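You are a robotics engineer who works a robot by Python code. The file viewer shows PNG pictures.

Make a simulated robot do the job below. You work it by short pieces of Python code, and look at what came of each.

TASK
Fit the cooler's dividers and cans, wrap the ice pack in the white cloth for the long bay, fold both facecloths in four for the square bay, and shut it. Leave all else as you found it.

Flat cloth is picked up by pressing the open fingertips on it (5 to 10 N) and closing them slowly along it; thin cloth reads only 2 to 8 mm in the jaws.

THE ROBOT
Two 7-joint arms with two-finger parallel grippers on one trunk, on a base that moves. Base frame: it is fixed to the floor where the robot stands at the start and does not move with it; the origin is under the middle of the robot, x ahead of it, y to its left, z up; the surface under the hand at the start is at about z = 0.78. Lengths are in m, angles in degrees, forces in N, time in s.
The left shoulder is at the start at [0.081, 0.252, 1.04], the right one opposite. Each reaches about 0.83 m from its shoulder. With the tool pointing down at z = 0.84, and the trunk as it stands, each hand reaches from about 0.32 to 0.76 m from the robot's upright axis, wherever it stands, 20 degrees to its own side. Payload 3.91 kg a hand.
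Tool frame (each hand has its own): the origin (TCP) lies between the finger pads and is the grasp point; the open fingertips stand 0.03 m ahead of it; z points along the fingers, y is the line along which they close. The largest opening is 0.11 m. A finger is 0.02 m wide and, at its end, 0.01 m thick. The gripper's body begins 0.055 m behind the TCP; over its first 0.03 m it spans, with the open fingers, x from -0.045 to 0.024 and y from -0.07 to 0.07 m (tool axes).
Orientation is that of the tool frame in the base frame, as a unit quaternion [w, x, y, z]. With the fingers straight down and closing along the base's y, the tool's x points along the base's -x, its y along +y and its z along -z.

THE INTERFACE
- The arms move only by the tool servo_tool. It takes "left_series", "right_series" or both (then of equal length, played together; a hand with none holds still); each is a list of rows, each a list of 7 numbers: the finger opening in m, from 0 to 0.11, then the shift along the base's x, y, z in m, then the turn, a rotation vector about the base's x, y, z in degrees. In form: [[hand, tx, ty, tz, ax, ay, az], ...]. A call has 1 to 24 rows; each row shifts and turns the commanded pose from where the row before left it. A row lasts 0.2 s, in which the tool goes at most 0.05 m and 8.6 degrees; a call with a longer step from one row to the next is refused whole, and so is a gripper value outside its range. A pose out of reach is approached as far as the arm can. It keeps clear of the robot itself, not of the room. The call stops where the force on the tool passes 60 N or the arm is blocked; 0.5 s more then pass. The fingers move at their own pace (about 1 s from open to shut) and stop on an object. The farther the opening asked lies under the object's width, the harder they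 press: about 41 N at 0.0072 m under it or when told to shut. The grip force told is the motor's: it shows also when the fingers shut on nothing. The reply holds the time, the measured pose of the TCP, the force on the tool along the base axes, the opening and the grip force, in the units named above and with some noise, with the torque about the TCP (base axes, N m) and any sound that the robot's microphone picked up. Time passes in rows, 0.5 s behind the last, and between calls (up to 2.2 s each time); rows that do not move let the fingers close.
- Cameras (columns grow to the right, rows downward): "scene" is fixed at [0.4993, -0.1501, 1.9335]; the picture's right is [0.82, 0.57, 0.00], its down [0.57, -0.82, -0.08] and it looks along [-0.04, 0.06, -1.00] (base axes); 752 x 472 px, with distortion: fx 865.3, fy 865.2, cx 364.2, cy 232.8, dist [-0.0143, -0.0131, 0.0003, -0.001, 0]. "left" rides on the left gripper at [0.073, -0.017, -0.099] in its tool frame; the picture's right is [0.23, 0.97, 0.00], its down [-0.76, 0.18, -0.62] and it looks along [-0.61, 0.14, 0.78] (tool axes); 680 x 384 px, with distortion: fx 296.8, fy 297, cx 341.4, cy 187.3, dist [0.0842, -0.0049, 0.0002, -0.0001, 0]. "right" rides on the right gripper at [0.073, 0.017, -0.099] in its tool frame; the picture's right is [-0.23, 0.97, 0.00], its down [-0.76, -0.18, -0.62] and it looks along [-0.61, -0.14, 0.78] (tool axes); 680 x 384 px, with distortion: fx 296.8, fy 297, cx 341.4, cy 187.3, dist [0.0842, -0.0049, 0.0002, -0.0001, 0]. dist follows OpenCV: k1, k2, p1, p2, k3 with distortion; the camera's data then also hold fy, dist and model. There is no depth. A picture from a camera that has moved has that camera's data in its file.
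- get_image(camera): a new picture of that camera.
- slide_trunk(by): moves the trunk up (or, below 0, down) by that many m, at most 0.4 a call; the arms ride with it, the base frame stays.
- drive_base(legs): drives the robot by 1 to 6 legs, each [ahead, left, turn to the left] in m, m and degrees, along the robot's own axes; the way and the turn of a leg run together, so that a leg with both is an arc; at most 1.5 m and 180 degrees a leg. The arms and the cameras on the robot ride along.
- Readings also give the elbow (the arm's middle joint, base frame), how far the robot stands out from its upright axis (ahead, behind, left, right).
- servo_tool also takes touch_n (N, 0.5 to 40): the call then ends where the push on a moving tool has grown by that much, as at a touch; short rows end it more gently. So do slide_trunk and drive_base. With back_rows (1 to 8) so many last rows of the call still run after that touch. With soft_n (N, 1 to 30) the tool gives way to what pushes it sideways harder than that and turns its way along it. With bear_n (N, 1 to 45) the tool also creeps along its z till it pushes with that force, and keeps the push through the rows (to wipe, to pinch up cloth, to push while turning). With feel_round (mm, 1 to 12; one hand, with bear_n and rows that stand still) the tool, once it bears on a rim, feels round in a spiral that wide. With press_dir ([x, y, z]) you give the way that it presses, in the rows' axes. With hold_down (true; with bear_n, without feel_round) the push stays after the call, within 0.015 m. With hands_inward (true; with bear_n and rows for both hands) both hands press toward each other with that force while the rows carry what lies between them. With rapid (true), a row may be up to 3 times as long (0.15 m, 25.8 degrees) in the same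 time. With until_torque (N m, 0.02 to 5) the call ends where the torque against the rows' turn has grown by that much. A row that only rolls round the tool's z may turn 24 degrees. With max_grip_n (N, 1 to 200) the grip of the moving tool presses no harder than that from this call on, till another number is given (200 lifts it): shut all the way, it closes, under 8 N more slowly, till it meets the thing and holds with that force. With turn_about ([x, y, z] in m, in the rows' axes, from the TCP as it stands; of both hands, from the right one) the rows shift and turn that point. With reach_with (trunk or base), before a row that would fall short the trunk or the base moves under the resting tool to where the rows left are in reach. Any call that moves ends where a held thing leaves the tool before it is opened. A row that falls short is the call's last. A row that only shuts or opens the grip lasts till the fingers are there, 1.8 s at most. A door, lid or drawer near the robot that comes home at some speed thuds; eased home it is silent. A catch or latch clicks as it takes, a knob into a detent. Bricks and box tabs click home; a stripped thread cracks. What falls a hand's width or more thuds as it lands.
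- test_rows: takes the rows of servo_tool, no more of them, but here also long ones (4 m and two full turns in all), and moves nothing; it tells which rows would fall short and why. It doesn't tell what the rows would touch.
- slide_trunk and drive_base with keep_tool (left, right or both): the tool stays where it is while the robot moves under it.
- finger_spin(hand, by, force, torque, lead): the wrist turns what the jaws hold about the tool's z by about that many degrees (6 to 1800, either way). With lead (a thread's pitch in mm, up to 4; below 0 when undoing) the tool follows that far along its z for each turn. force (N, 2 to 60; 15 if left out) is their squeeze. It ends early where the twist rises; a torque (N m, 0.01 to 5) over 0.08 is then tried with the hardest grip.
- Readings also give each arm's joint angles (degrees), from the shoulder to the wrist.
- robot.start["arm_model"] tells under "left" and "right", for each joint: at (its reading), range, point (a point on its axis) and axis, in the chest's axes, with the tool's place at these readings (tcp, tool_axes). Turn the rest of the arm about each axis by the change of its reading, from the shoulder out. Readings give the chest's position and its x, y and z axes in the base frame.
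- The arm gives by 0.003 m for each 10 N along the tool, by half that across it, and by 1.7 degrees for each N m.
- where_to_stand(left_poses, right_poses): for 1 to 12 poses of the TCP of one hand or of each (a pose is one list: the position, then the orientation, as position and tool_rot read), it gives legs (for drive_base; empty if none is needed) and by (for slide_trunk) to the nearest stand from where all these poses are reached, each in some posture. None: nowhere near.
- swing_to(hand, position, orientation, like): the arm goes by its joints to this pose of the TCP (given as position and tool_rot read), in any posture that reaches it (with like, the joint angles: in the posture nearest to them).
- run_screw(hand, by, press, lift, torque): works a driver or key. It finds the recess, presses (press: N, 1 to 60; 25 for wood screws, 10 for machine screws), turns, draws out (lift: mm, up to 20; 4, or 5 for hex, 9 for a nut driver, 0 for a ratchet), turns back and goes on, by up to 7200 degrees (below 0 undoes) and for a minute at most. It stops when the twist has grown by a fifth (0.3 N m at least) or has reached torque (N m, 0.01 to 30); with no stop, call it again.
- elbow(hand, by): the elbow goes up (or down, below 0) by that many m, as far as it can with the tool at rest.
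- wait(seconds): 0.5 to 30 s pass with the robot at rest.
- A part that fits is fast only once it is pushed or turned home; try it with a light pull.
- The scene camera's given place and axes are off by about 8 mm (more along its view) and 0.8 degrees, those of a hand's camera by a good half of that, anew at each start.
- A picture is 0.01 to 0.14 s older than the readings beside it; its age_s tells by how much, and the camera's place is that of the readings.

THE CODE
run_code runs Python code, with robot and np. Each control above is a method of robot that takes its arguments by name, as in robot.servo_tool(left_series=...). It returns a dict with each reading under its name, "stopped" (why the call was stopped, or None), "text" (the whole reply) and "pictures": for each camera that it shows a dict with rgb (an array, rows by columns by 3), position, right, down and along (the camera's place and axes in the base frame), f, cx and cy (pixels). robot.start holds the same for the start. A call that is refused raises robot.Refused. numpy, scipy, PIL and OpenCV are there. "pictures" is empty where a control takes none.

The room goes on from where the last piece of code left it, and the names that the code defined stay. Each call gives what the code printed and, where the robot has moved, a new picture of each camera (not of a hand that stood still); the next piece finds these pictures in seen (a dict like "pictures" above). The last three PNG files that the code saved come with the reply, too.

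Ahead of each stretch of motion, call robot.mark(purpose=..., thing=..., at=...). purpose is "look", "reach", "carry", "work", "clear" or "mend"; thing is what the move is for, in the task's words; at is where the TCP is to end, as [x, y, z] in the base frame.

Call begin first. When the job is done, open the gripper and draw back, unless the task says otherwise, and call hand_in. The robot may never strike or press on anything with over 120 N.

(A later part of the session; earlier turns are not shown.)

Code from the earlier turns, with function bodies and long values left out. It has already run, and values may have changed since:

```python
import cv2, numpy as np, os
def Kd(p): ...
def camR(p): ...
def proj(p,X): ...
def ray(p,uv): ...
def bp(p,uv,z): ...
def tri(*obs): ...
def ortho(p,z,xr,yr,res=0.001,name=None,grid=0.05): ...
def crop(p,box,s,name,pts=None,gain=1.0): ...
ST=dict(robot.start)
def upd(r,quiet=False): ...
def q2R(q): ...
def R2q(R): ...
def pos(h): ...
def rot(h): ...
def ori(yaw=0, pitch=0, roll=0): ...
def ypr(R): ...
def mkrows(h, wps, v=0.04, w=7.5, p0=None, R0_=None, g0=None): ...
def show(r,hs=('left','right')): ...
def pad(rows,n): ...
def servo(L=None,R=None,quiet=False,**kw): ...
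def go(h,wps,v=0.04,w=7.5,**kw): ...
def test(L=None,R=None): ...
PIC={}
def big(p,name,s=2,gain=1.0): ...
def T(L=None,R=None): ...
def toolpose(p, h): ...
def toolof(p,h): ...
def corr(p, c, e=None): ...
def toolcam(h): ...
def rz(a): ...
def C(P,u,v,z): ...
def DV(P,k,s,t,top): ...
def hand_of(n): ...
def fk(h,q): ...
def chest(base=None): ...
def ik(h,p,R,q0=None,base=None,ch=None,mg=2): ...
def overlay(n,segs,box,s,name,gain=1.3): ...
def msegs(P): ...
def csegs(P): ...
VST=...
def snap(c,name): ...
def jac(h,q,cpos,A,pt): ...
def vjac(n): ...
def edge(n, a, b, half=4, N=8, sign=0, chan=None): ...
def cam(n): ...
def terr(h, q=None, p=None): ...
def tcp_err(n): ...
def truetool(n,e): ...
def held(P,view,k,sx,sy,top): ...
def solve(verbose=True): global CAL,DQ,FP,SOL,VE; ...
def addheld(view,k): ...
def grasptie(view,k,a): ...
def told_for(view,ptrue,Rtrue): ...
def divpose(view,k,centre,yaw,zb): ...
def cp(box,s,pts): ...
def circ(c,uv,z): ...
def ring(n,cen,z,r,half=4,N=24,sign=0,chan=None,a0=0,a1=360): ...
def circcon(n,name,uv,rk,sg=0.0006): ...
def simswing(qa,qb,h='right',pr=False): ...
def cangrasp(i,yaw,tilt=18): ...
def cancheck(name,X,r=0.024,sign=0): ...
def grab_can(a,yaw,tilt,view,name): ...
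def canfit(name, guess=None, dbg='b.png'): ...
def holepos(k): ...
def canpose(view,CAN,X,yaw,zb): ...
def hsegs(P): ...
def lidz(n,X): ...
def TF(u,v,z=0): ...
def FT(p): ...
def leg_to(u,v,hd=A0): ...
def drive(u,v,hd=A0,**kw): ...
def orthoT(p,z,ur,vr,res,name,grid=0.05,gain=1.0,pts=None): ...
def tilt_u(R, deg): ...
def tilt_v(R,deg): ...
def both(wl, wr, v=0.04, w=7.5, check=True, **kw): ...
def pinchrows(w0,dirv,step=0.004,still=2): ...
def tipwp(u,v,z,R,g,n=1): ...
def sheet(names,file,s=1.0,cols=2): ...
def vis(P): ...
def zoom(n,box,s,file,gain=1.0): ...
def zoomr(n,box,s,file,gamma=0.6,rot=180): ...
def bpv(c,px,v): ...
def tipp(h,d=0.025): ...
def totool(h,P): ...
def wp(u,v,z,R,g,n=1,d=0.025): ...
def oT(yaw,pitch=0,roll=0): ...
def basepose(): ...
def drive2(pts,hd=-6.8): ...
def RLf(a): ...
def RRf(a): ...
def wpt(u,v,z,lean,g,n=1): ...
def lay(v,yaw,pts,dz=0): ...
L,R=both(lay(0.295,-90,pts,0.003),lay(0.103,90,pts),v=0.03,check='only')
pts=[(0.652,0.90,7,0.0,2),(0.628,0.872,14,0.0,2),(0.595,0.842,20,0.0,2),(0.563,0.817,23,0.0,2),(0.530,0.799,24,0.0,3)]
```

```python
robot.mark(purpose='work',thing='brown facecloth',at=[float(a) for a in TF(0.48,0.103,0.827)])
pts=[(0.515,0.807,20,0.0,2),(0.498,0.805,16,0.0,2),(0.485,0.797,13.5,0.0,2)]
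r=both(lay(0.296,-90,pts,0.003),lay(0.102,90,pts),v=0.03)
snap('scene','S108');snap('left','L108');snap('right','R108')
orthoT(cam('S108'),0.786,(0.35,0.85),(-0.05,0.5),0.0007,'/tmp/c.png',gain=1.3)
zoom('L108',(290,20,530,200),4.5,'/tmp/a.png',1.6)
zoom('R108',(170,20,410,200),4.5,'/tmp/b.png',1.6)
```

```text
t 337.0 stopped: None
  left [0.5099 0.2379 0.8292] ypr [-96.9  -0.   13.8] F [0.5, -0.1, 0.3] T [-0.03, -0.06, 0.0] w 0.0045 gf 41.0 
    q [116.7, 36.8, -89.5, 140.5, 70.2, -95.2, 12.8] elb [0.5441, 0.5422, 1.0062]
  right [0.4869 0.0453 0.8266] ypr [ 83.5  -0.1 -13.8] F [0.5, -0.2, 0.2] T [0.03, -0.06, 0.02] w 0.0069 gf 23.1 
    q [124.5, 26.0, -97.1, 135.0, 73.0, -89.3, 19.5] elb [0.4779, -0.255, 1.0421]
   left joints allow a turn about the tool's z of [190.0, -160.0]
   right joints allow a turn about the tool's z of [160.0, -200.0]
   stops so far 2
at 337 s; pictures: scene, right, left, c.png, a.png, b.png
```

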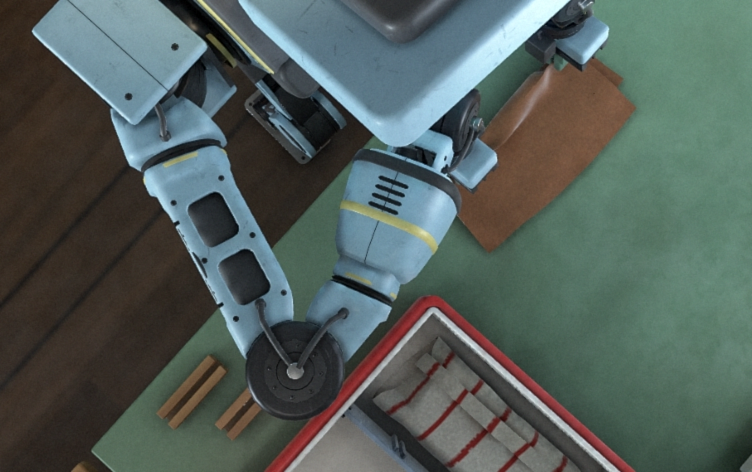

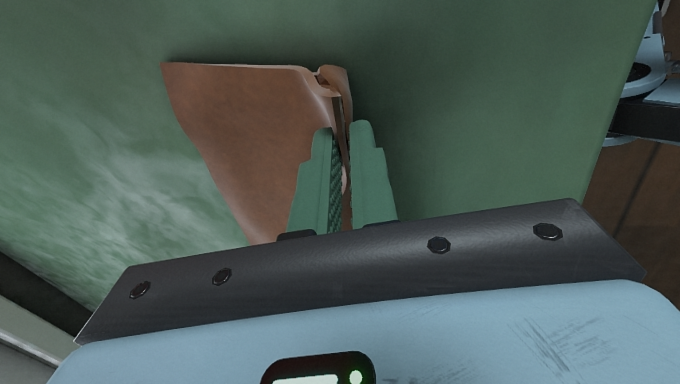

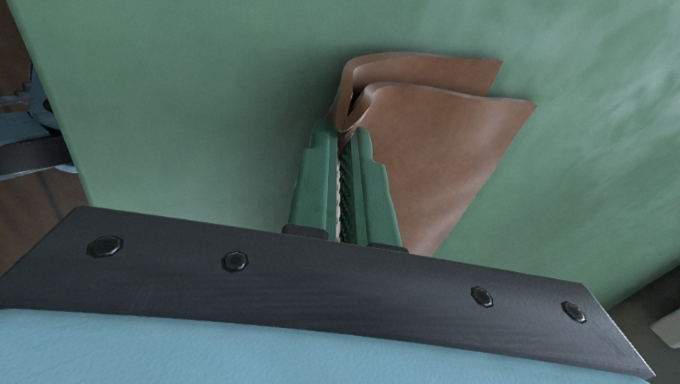

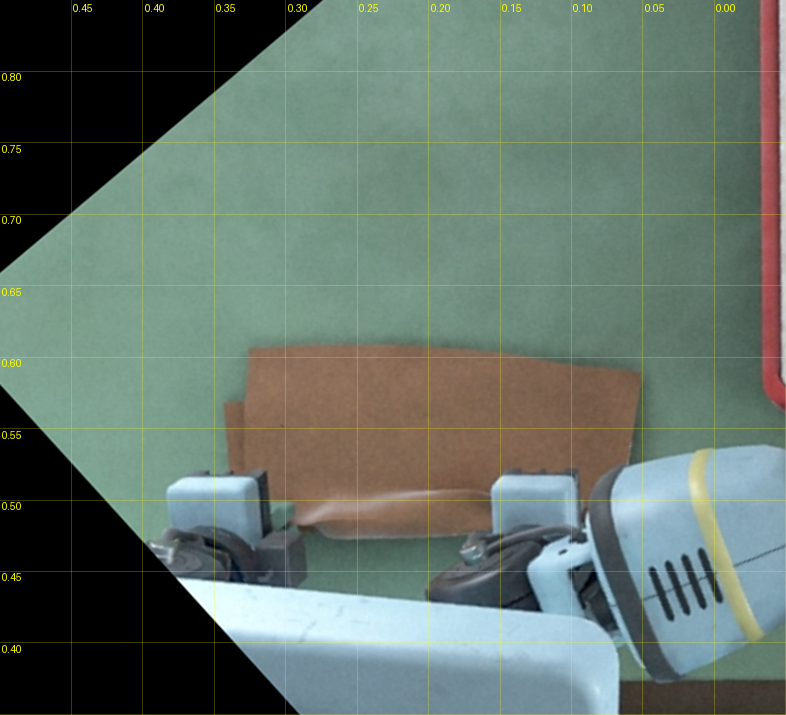

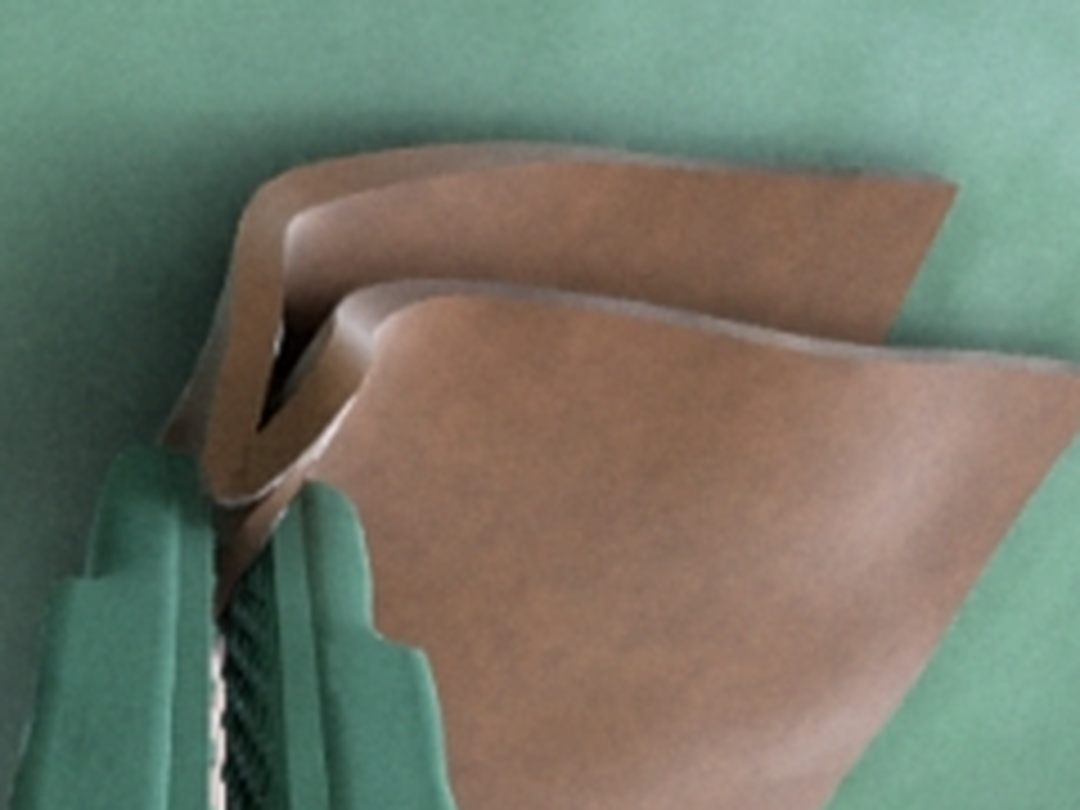

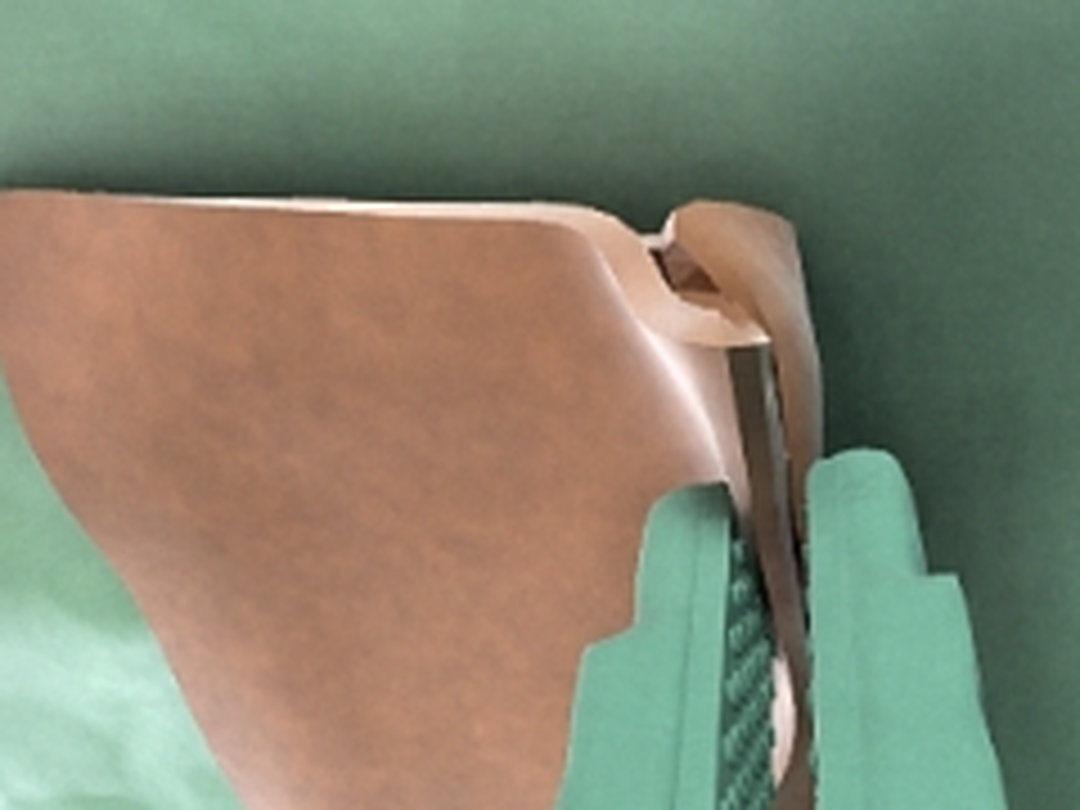

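```python
robot.mark(purpose='clear',thing='brown facecloth',at=[float(a) for a in TF(0.47,0.102,0.875)])
pts=[(0.483,0.799,13,0.04,3),(0.474,0.815,9,0.04,2),(0.472,0.85,3,0.04,2)]
r=both(lay(0.296,-90,pts,0.003),lay(0.102,90,pts),v=0.03)
snap('scene','S109');snap('left','L109');snap('right','R109')
orthoT(cam('S109'),0.786,(0.35,0.85),(-0.05,0.5),0.0007,'/tmp/c.png',gain=1.3)
sheet(['L109','R109'],'/tmp/b.png',1.6,1)
```

```text
t 339.5 stopped: None
  left [0.5026 0.238  0.8821] ypr [-96.8   0.1   2.8] F [0.3, 0.1, 0.4] T [0.0, 0.03, -0.01] w 0.0405 gf 0.0 
    q [121.0, 36.7, -80.6, 135.2, 91.4, -97.3, 8.4] elb [0.546, 0.5413, 1.0322]
  right [0.4789 0.0457 0.8792] ypr [82.9  0.3 -2.8] F [0.1, -0.2, 0.1] T [0.01, 0.01, 0.01] w 0.0399 gf 0.1 
    q [127.6, 27.6, -88.0, 130.5, 92.5, -91.0, 13.2] elb [0.4728, -0.2629, 1.063]
   left joints allow a turn about the tool's z of [180.0, -160.0]
   right joints allow a turn about the tool's z of [160.0, -180.0]
   stops so far 2
at 340 s; pictures: scene, right, left, c.png, b.png
```

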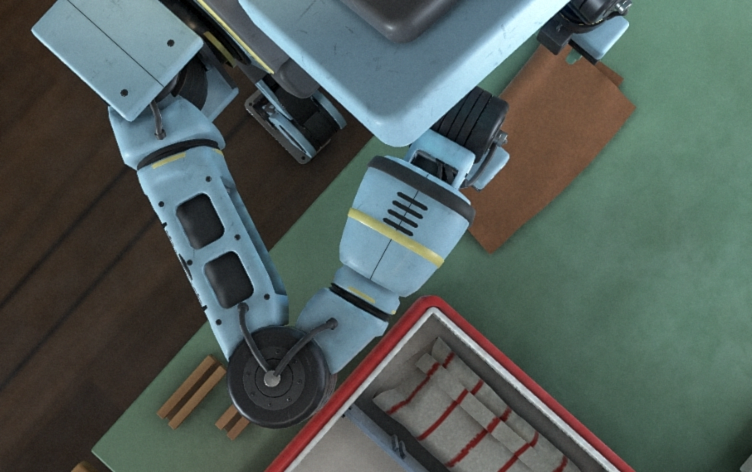

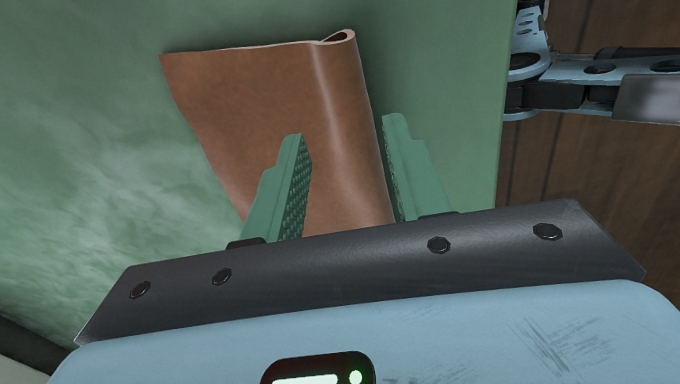

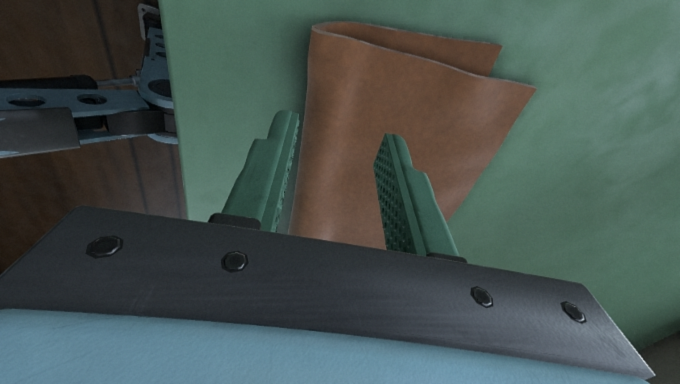

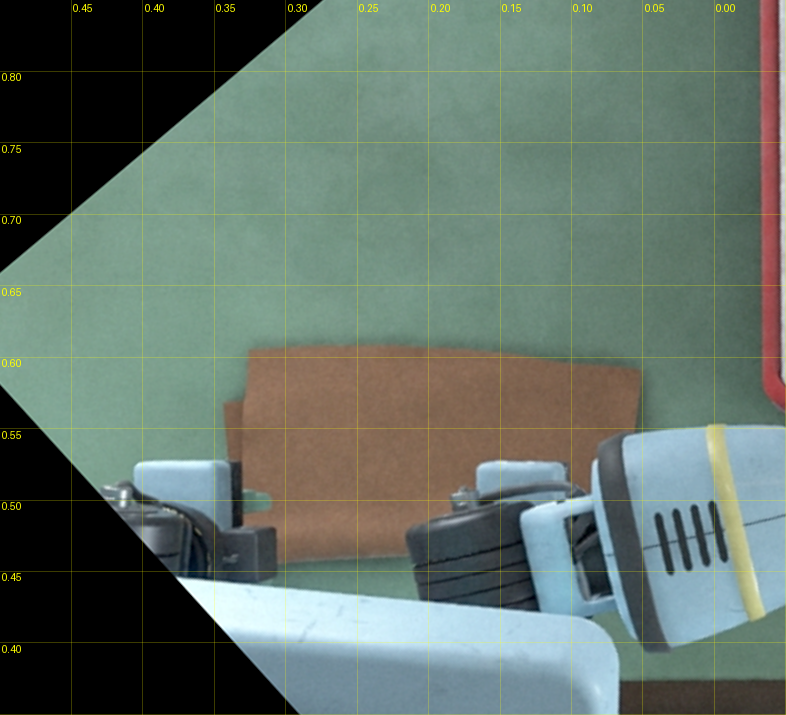

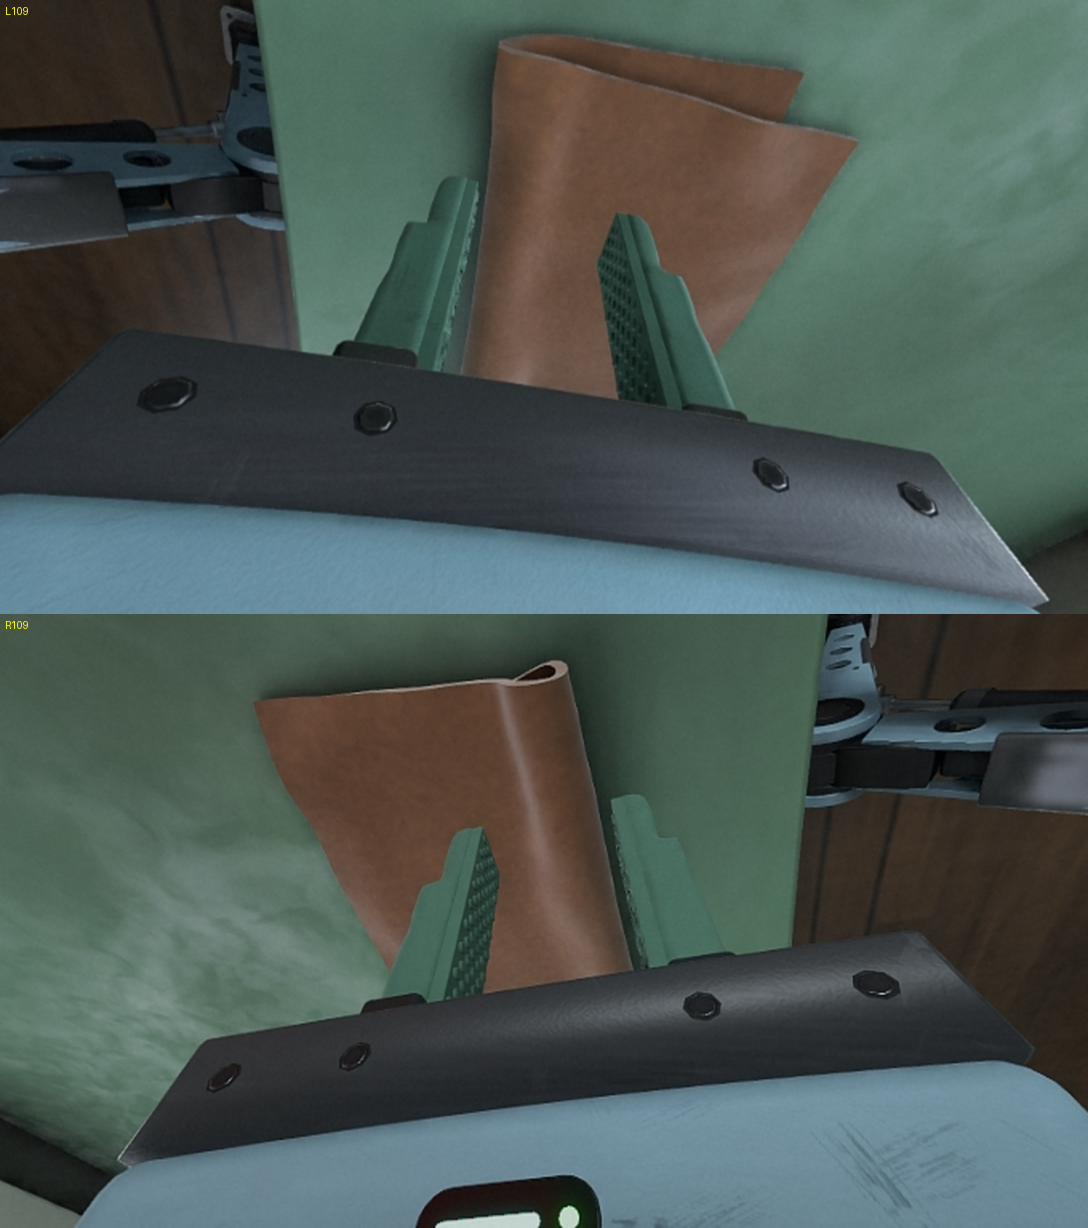

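```python
robot.mark(purpose='work',thing='brown facecloth',at=[float(a) for a in TF(0.574,0.313,0.818)])
L=mkrows('left',[(TF(0.55,0.30,0.872),oT(-90),0.0,2),(TF(0.603,0.303,0.84),None,0.0,2),(TF(0.604,0.303,0.8162),None,0.0,3),(None,None,0.0,1)],v=0.04)
r=servo(L)
snap('left','L110')
print(FT(pos('left')))
```

```text
t 341.4 stopped: None
  left [0.6357 0.2297 0.8169] ypr [-96.5   0.2  -0.1] F [0.7, 0.3, 1.1] T [0.01, 0.03, -0.01] w 0.0 gf 29.0 
    q [114.8, 33.9, -84.8, 106.8, 83.3, -92.2, -17.3] elb [0.5499, 0.5259, 0.998]
   left joints allow a turn about the tool's z of [150.0, -190.0]
   stops so far 2
[0.60403078 0.30335358 0.8169    ]
at 341 s; pictures: scene, left
```

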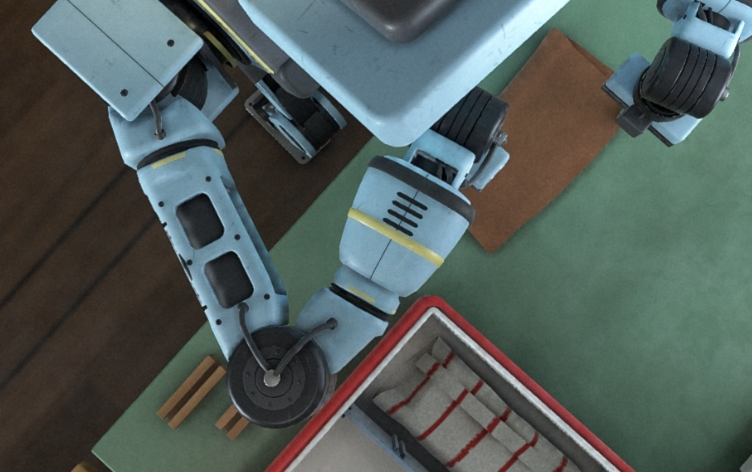

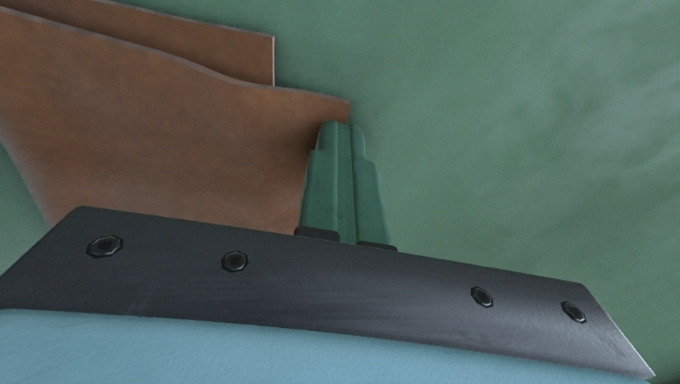

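```python
L=mkrows('left',[(TF(0.603,0.3035,0.8155),None,0.0,1),(TF(0.584,0.312,0.8157),None,0.0,3),(TF(0.573,0.317,0.8170),None,0.0,2)],v=0.04)
r=servo(L)
snap('left','L111');snap('scene','S111');snap('right','R111')
orthoT(cam('S111'),0.786,(0.35,0.85),(-0.05,0.5),0.0007,'/tmp/c.png',gain=1.3)
sheet(['L111','R111'],'/tmp/b.png',1.6,1)
```

```text
t 342.9 stopped: None
  left [0.6054 0.2475 0.8167] ypr [-96.5   0.2  -0.1] F [0.9, -0.1, 1.1] T [0.02, 0.05, 0.0] w 0.0 gf 29.2 
    q [115.2, 38.3, -85.5, 115.0, 83.8, -91.9, -13.3] elb [0.5401, 0.5488, 0.9989]
   left joints allow a turn about the tool's z of [150.0, -190.0]
   stops so far 2
at 343 s; pictures: scene, left, c.png, b.png
```

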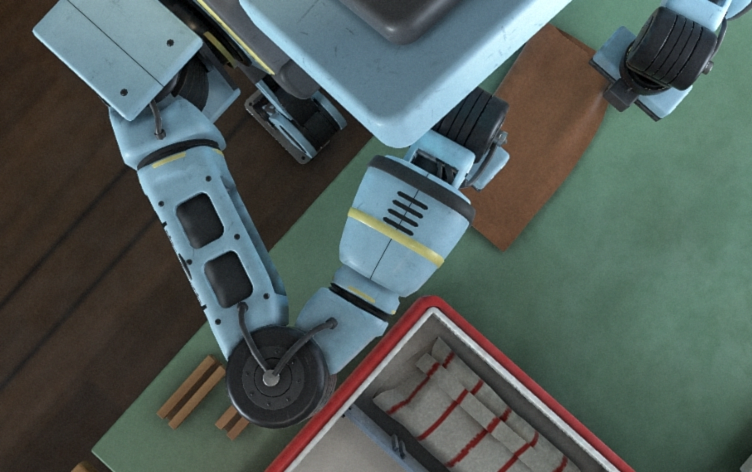

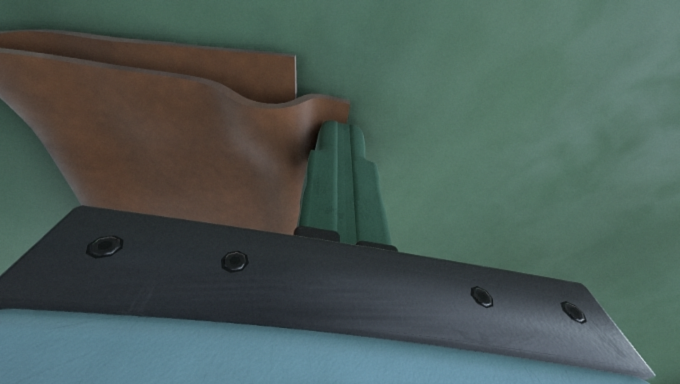

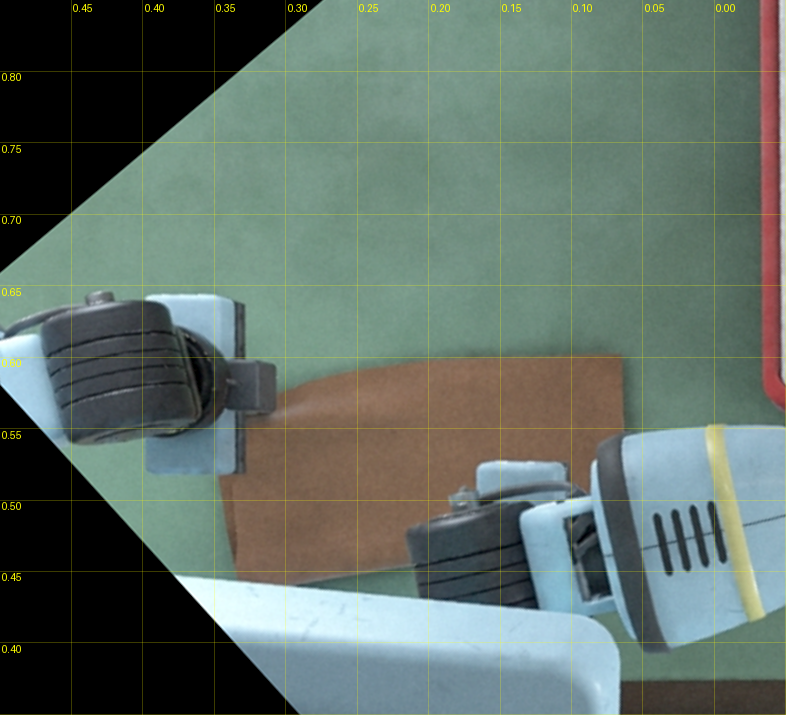

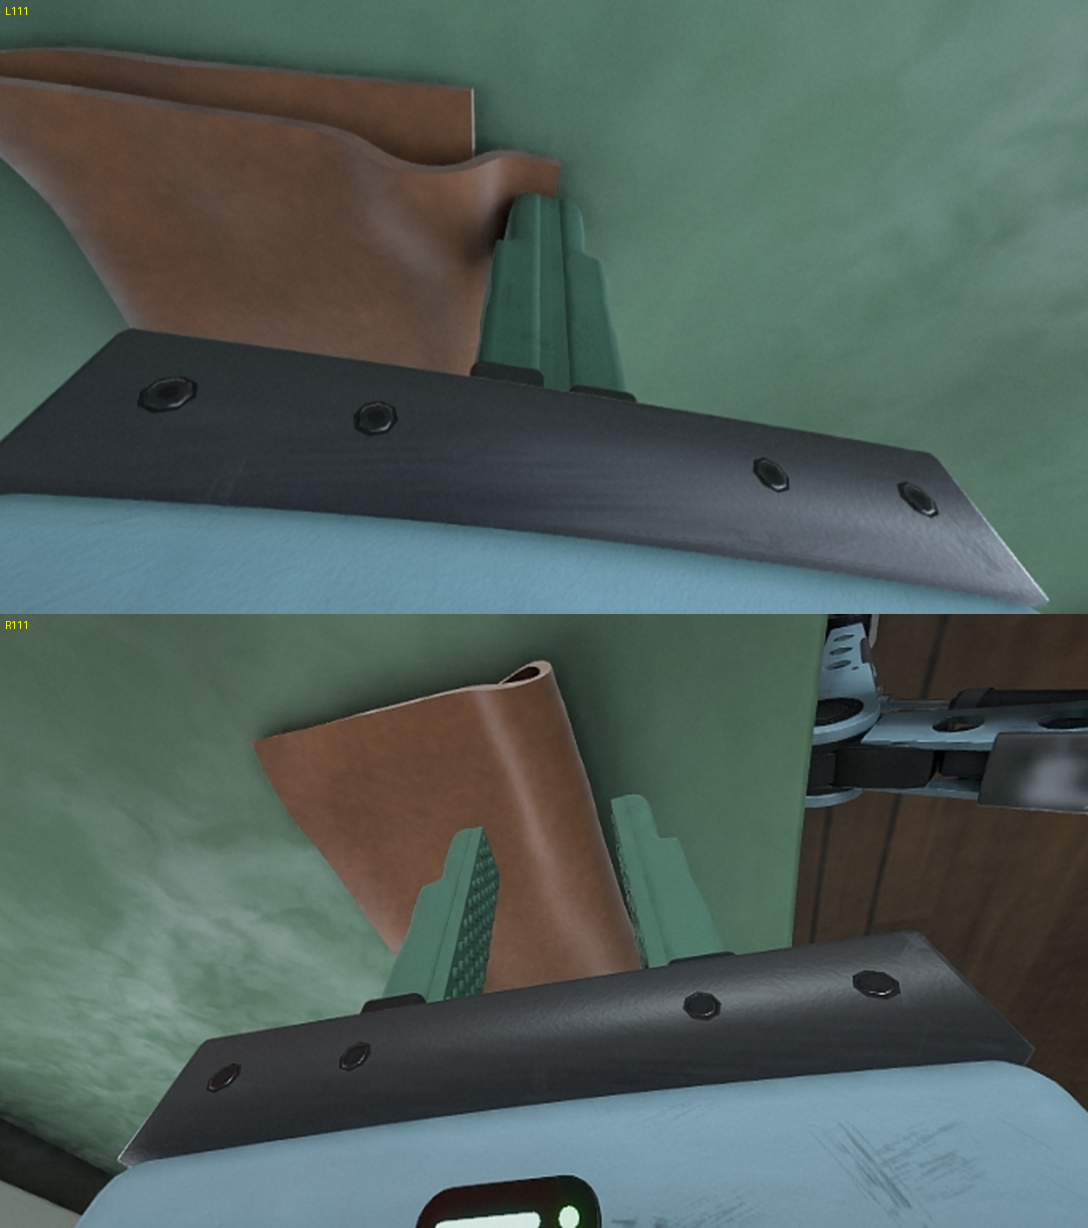

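```python
print([k for k in PIC.keys()][-70:])
sheet(['R97','R98','R99','R100'],'/tmp/a.png',1.2,2) if all(k in PIC for k in['R97','R98','R99','R100']) else None
for k in list(PIC.keys())[-70:]:
    if k[0]=='R': print(k,np.round(FT(VST[k]['right_position']),3),VST[k]['time_s'])
```

```text
['S81', 'L82', 'R82', 'S82', 'L83', 'R83', 'S83', 'L84', 'R84', 'S84', 'L85', 'R85', 'S85', 'R86', 'R87', 'R88', 'S88', 'L89', 'R89', 'S89', 'R90', 'L90', 'R91', 'L91', 'S91', 'R92', 'L92', 'S92', 'R93', 'S93', 'R94', 'R95', 'R96', 'L97', 'L98', 'L99', 'S99', 'R99', 'L100', 'S100', 'L101', 'R101', 'S101', 'L102', 'S102', 'S103', 'L103', 'R103', 'S104', 'L104', 'R104', 'S105', 'L105', 'R105', 'S106', 'L106', 'R106', 'S107', 'L107', 'R107', 'S108', 'L108', 'R108', 'S109', 'L109', 'R109', 'L110', 'L111', 'S111', 'R111']
R82 [0.464 0.143 0.84 ] 246.7
R83 [0.634 0.076 0.857] 250.0
R84 [0.611 0.083 0.849] 253.6
R85 [0.604 0.1   0.954] 257.0
R86 [0.597 0.09  0.884] 259.2
R87 [0.602 0.087 0.825] 271.7
R88 [0.56  0.094 0.827] 273.1
R89 [0.603 0.173 0.915] 277.7
R90 [0.602 0.179 0.816] 283.5
R91 [0.601 0.18  0.846] 285.1
R92 [0.61 0.17 1.  ] 287.2
R93 [ 0.684 -0.31   0.94 ] 294.4
R94 [ 0.683 -0.379  0.909] 297.1
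R95 [ 0.682 -0.401  0.854] 300.2
R96 [ 0.675 -0.357  0.99 ] 302.4
R99 [ 0.519 -0.131  0.999] 311.5
R101 [0.597 0.162 0.905] 318.8
R103 [0.596 0.162 0.905] 321.7
R104 [0.596 0.162 0.905] 323.3
R105 [0.597 0.158 0.812] 329.0
R106 [0.66  0.103 0.954] 331.4
R107 [0.518 0.103 0.826] 335.4
R108 [0.478 0.103 0.827] 337.0
R109 [0.47  0.102 0.879] 339.5
R111 [0.47  0.102 0.879] 342.9
at 343 s; pictures: none, as the robot has not moved
```

```python
sheet(['R89','R92','R93','R94'],'/tmp/a.png',1.2,2)
sheet(['R95','R96','R99','S93'],'/tmp/b.png',1.2,2)
orthoT(cam('S89'),0.786,(0.35,0.85),(-0.05,0.5),0.0007,'/tmp/c.png',gain=1.3)
```

```text
at 343 s; pictures: a.png, b.png, c.png
```

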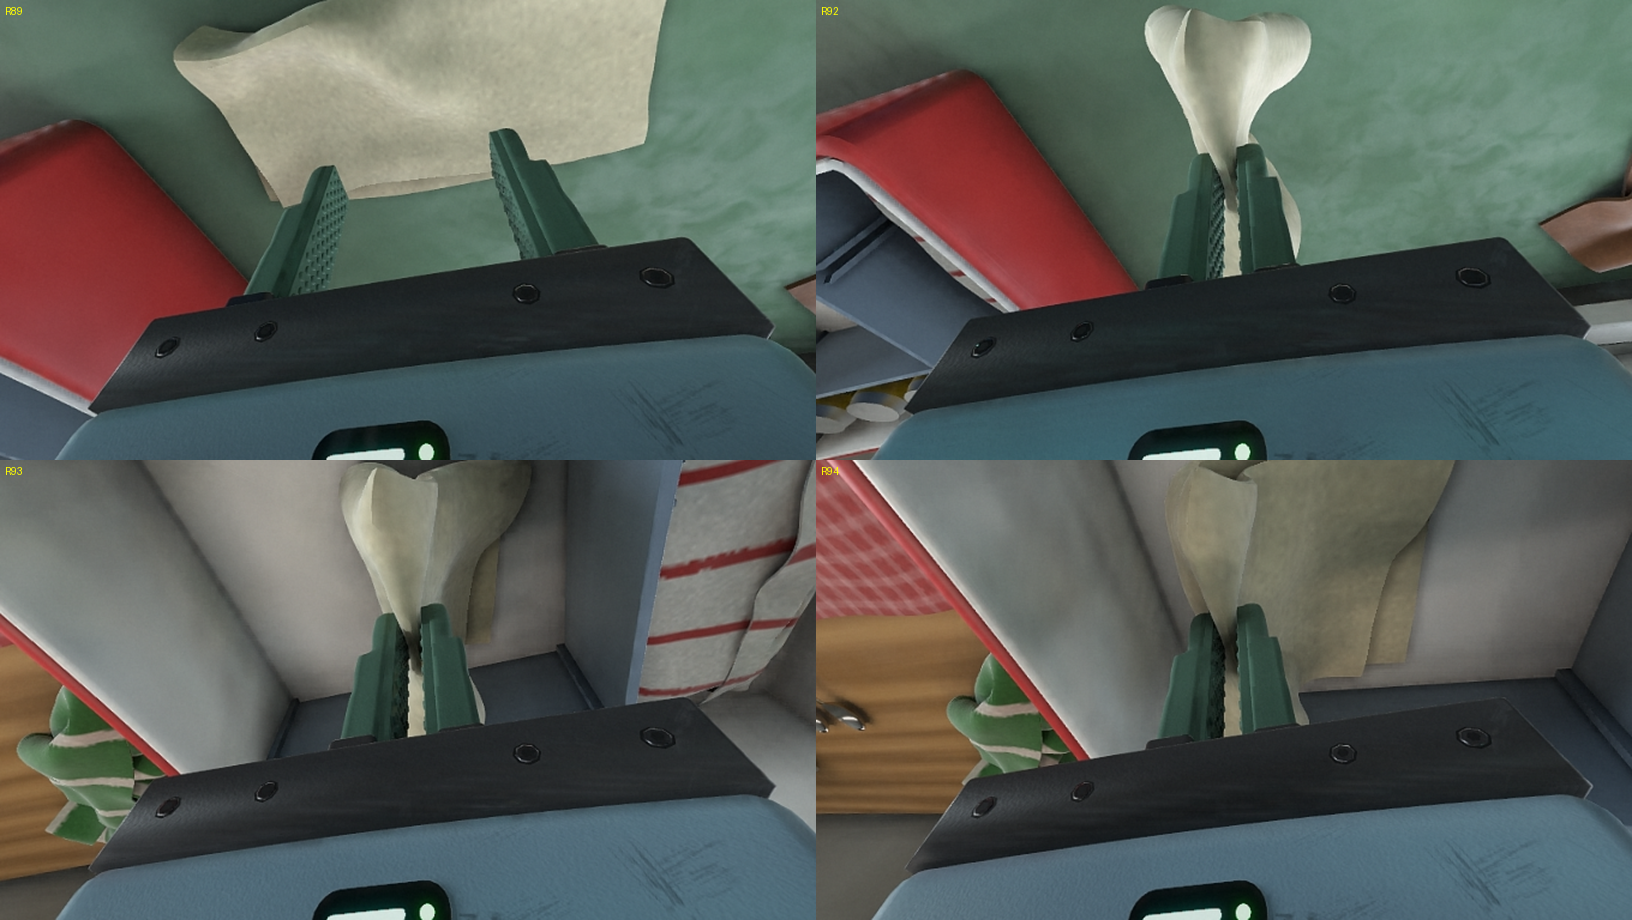

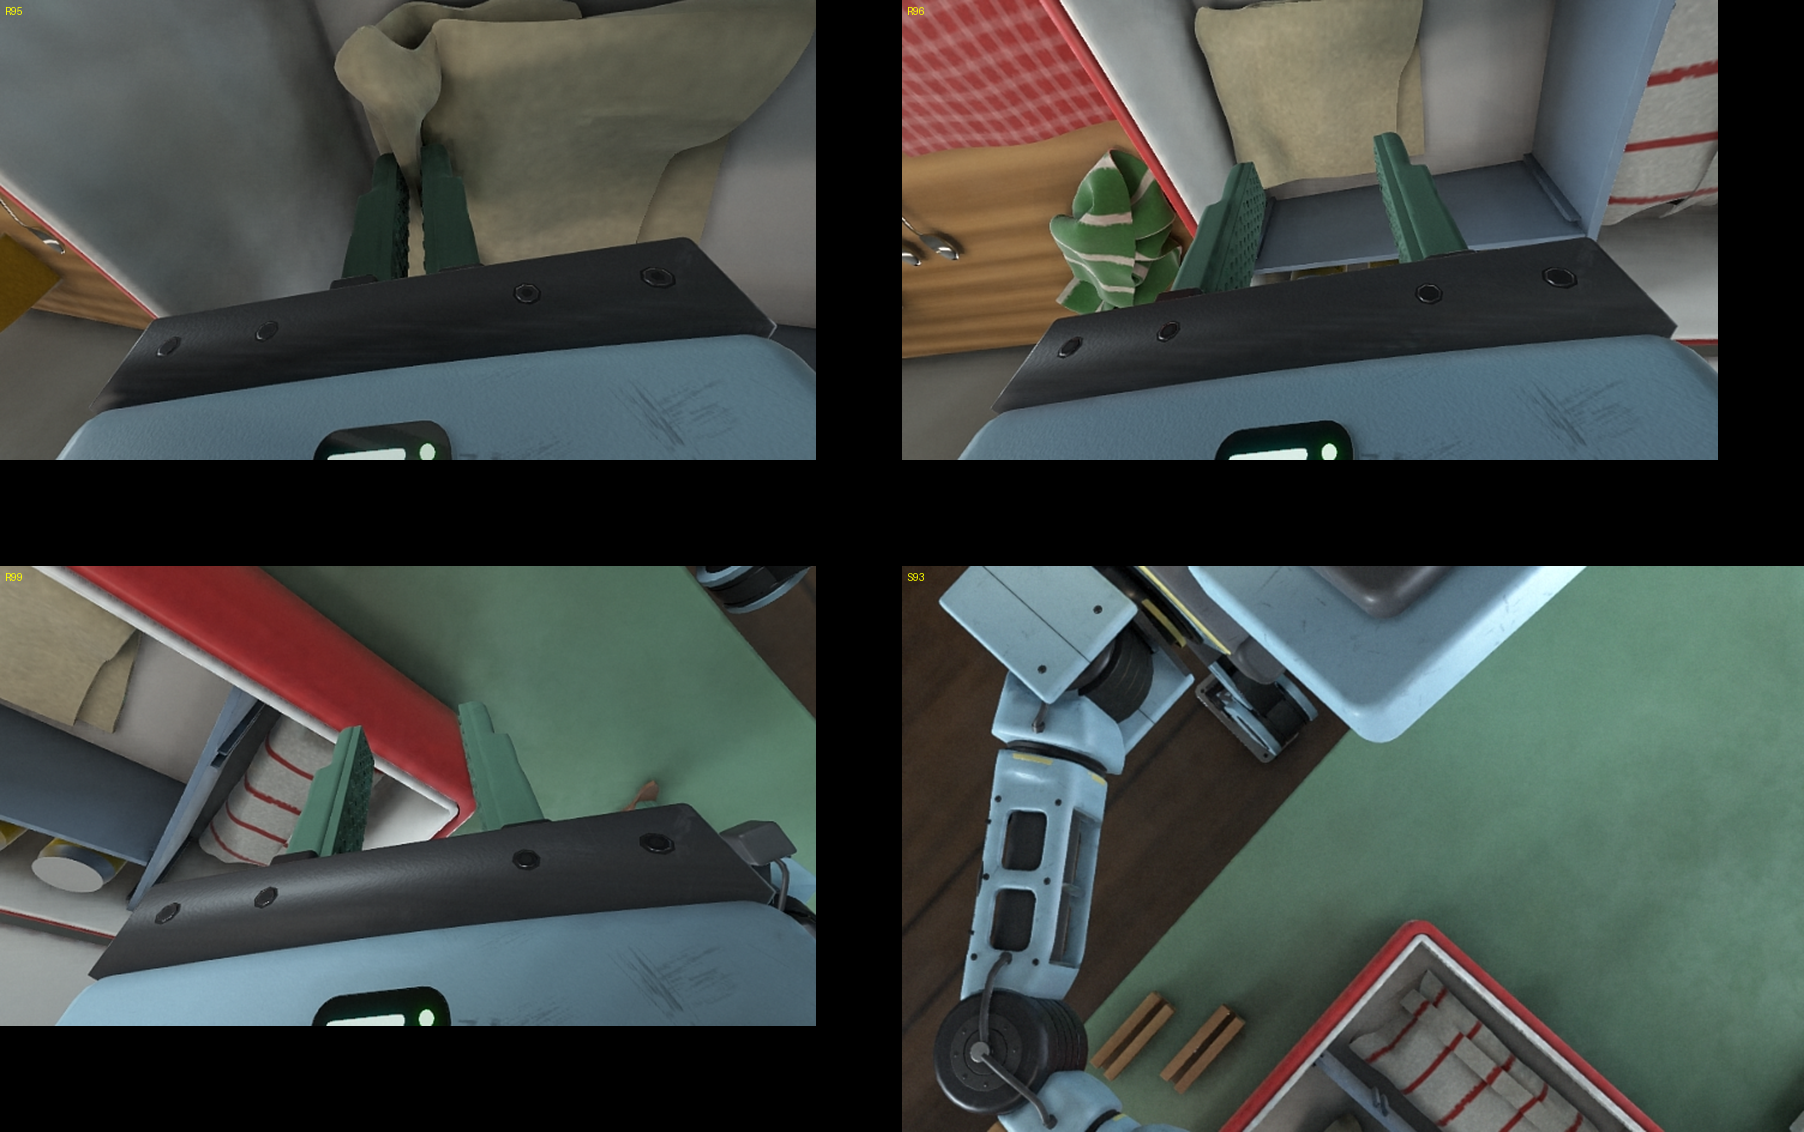

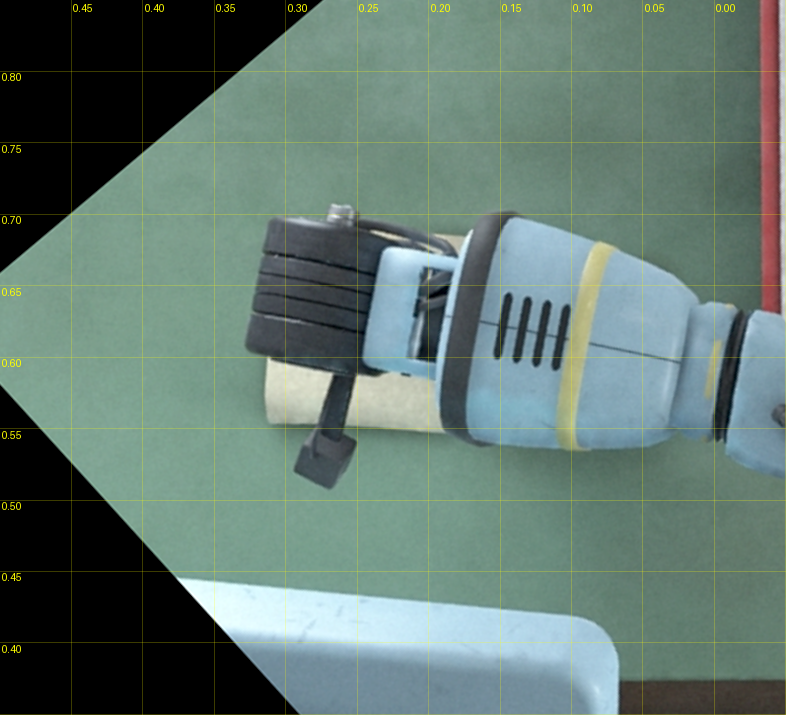

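```python
robot.mark(purpose='mend',thing='brown facecloth',at=[float(a) for a in TF(0.59,0.30,0.865)])
L=mkrows('left',[(TF(0.573,0.317,0.835),None,0.0,1),(TF(0.58,0.31,0.868),oT(-62),0.052,4),(TF(0.59,0.30,0.868),oT(5),0.052,8)],v=0.04,w=8.5)
print(len(L),T(L))
r=servo(L)
snap('left','L112');snap('scene','S112');snap('right','R112')
orthoT(cam('L112'),0.786,(0.40,0.70),(0.0,0.45),0.0004,'/tmp/c.png',gain=1.3,grid=0.025)
orthoT(cam('S112'),0.786,(0.40,0.70),(0.0,0.45),0.0004,'/tmp/b.png',gain=1.3,grid=0.025)
```

```text
13 every row is in reach
t 345.9 stopped: None
  left [0.6225 0.2272 0.868 ] ypr [-1.9 -0.1  0.1] F [0.2, 0.1, 0.1] T [0.0, 0.03, 0.0] w 0.0522 gf 0.1 
    q [119.8, 33.8, -82.0, 109.6, 89.1, -96.7, 80.6] elb [0.553, 0.5261, 1.0228]
   left joints allow a turn about the tool's z of [250.0, -90.0]
   stops so far 2
at 346 s; pictures: scene, left, c.png, b.png
```

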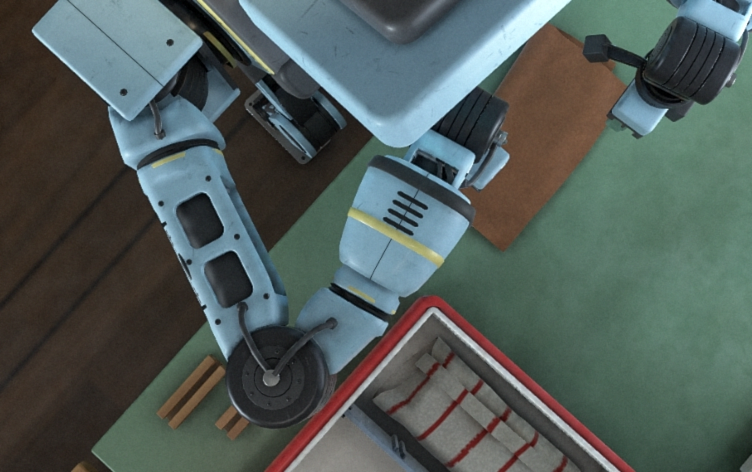

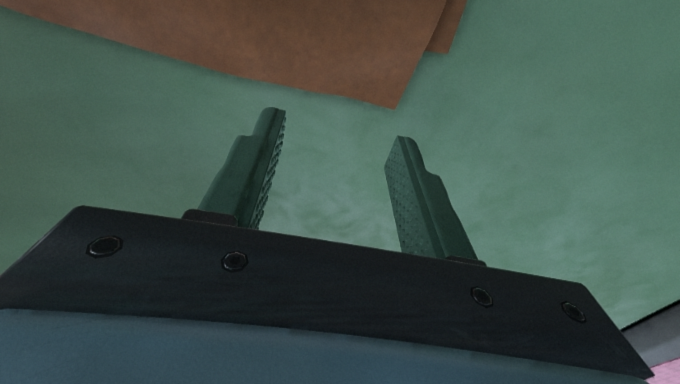

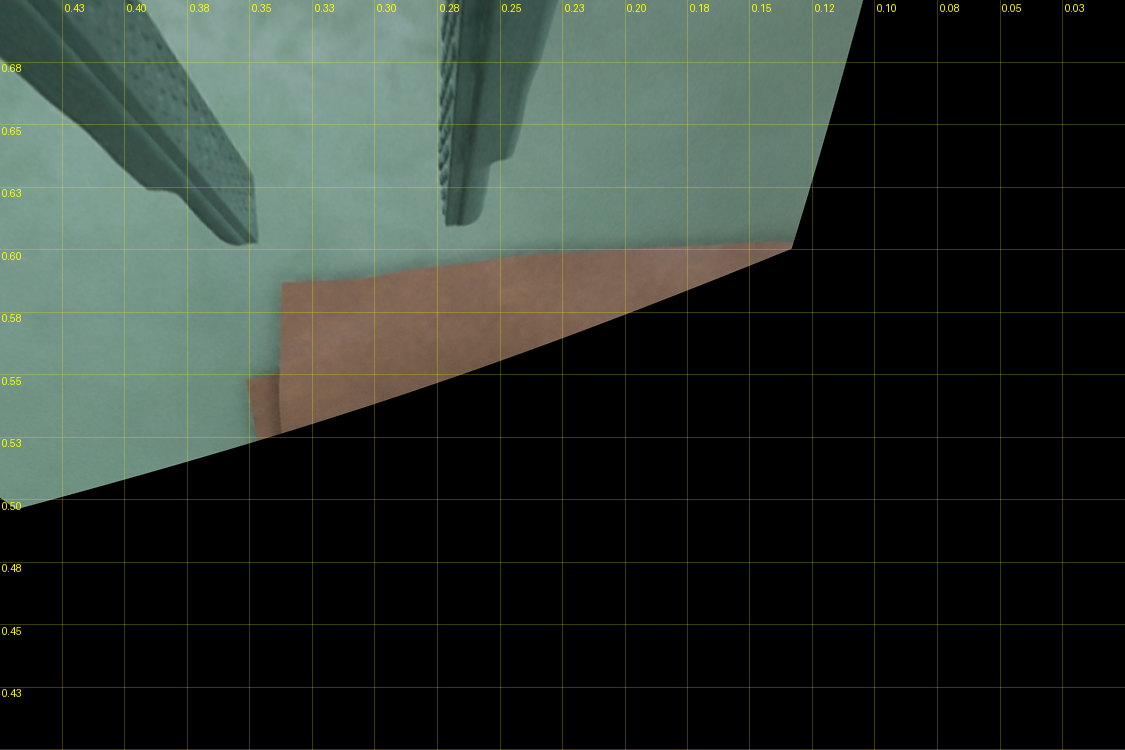

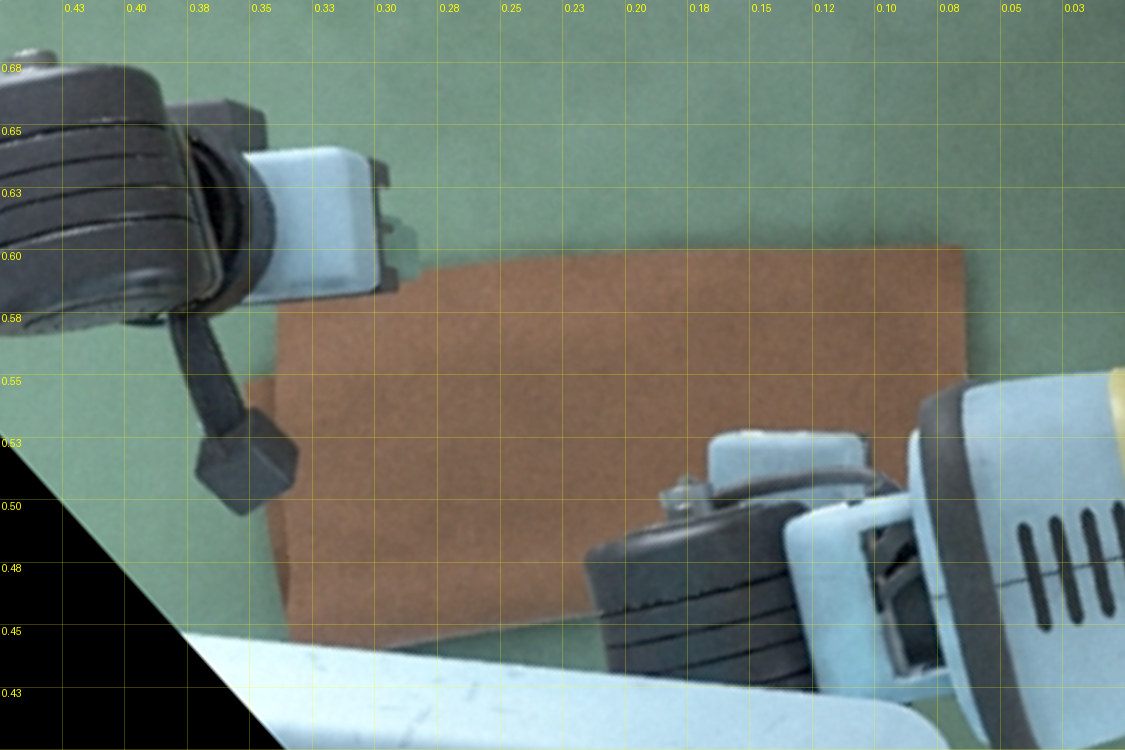

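```python
L=mkrows('left',[(TF(0.582,0.299,0.84),oT(6),0.052,2),(TF(0.582,0.299,0.819),None,0.052,2)],v=0.04)
r=servo(L,quiet=True)
dv=TF(np.sin(np.radians(6)),-np.cos(np.radians(6)),0)
rows=pinchrows(0.052,dv,step=0.0057)
print(len(rows),[x[0] for x in rows])
r=servo(rows,bear_n=7)
snap('left','L113');snap('scene','S113');snap('right','R113')
orthoT(cam('S113'),0.786,(0.40,0.70),(0.0,0.45),0.0004,'/tmp/b.png',gain=1.3,grid=0.025)
print(FT(pos('left')))
```

```text
11 [0.052, 0.052, 0.0463, 0.0406, 0.0349, 0.0292, 0.0235, 0.0178, 0.0121, 0.0, 0.0]
t 349.7 stopped: None
  left [0.6133 0.2058 0.8161] ypr [-0.5  0.1 -0.3] F [1.1, 2.1, 6.5] T [-0.01, 0.07, 0.01] w 0.0042 gf 40.9 
    q [114.2, 30.8, -84.5, 109.4, 82.5, -92.9, 84.3] elb [0.5561, 0.51, 0.9921]
   left joints allow a turn about the tool's z of [250.0, -90.0]
   stops so far 2
[0.58461821 0.27696946 0.8161    ]
at 350 s; pictures: scene, left, b.png
```

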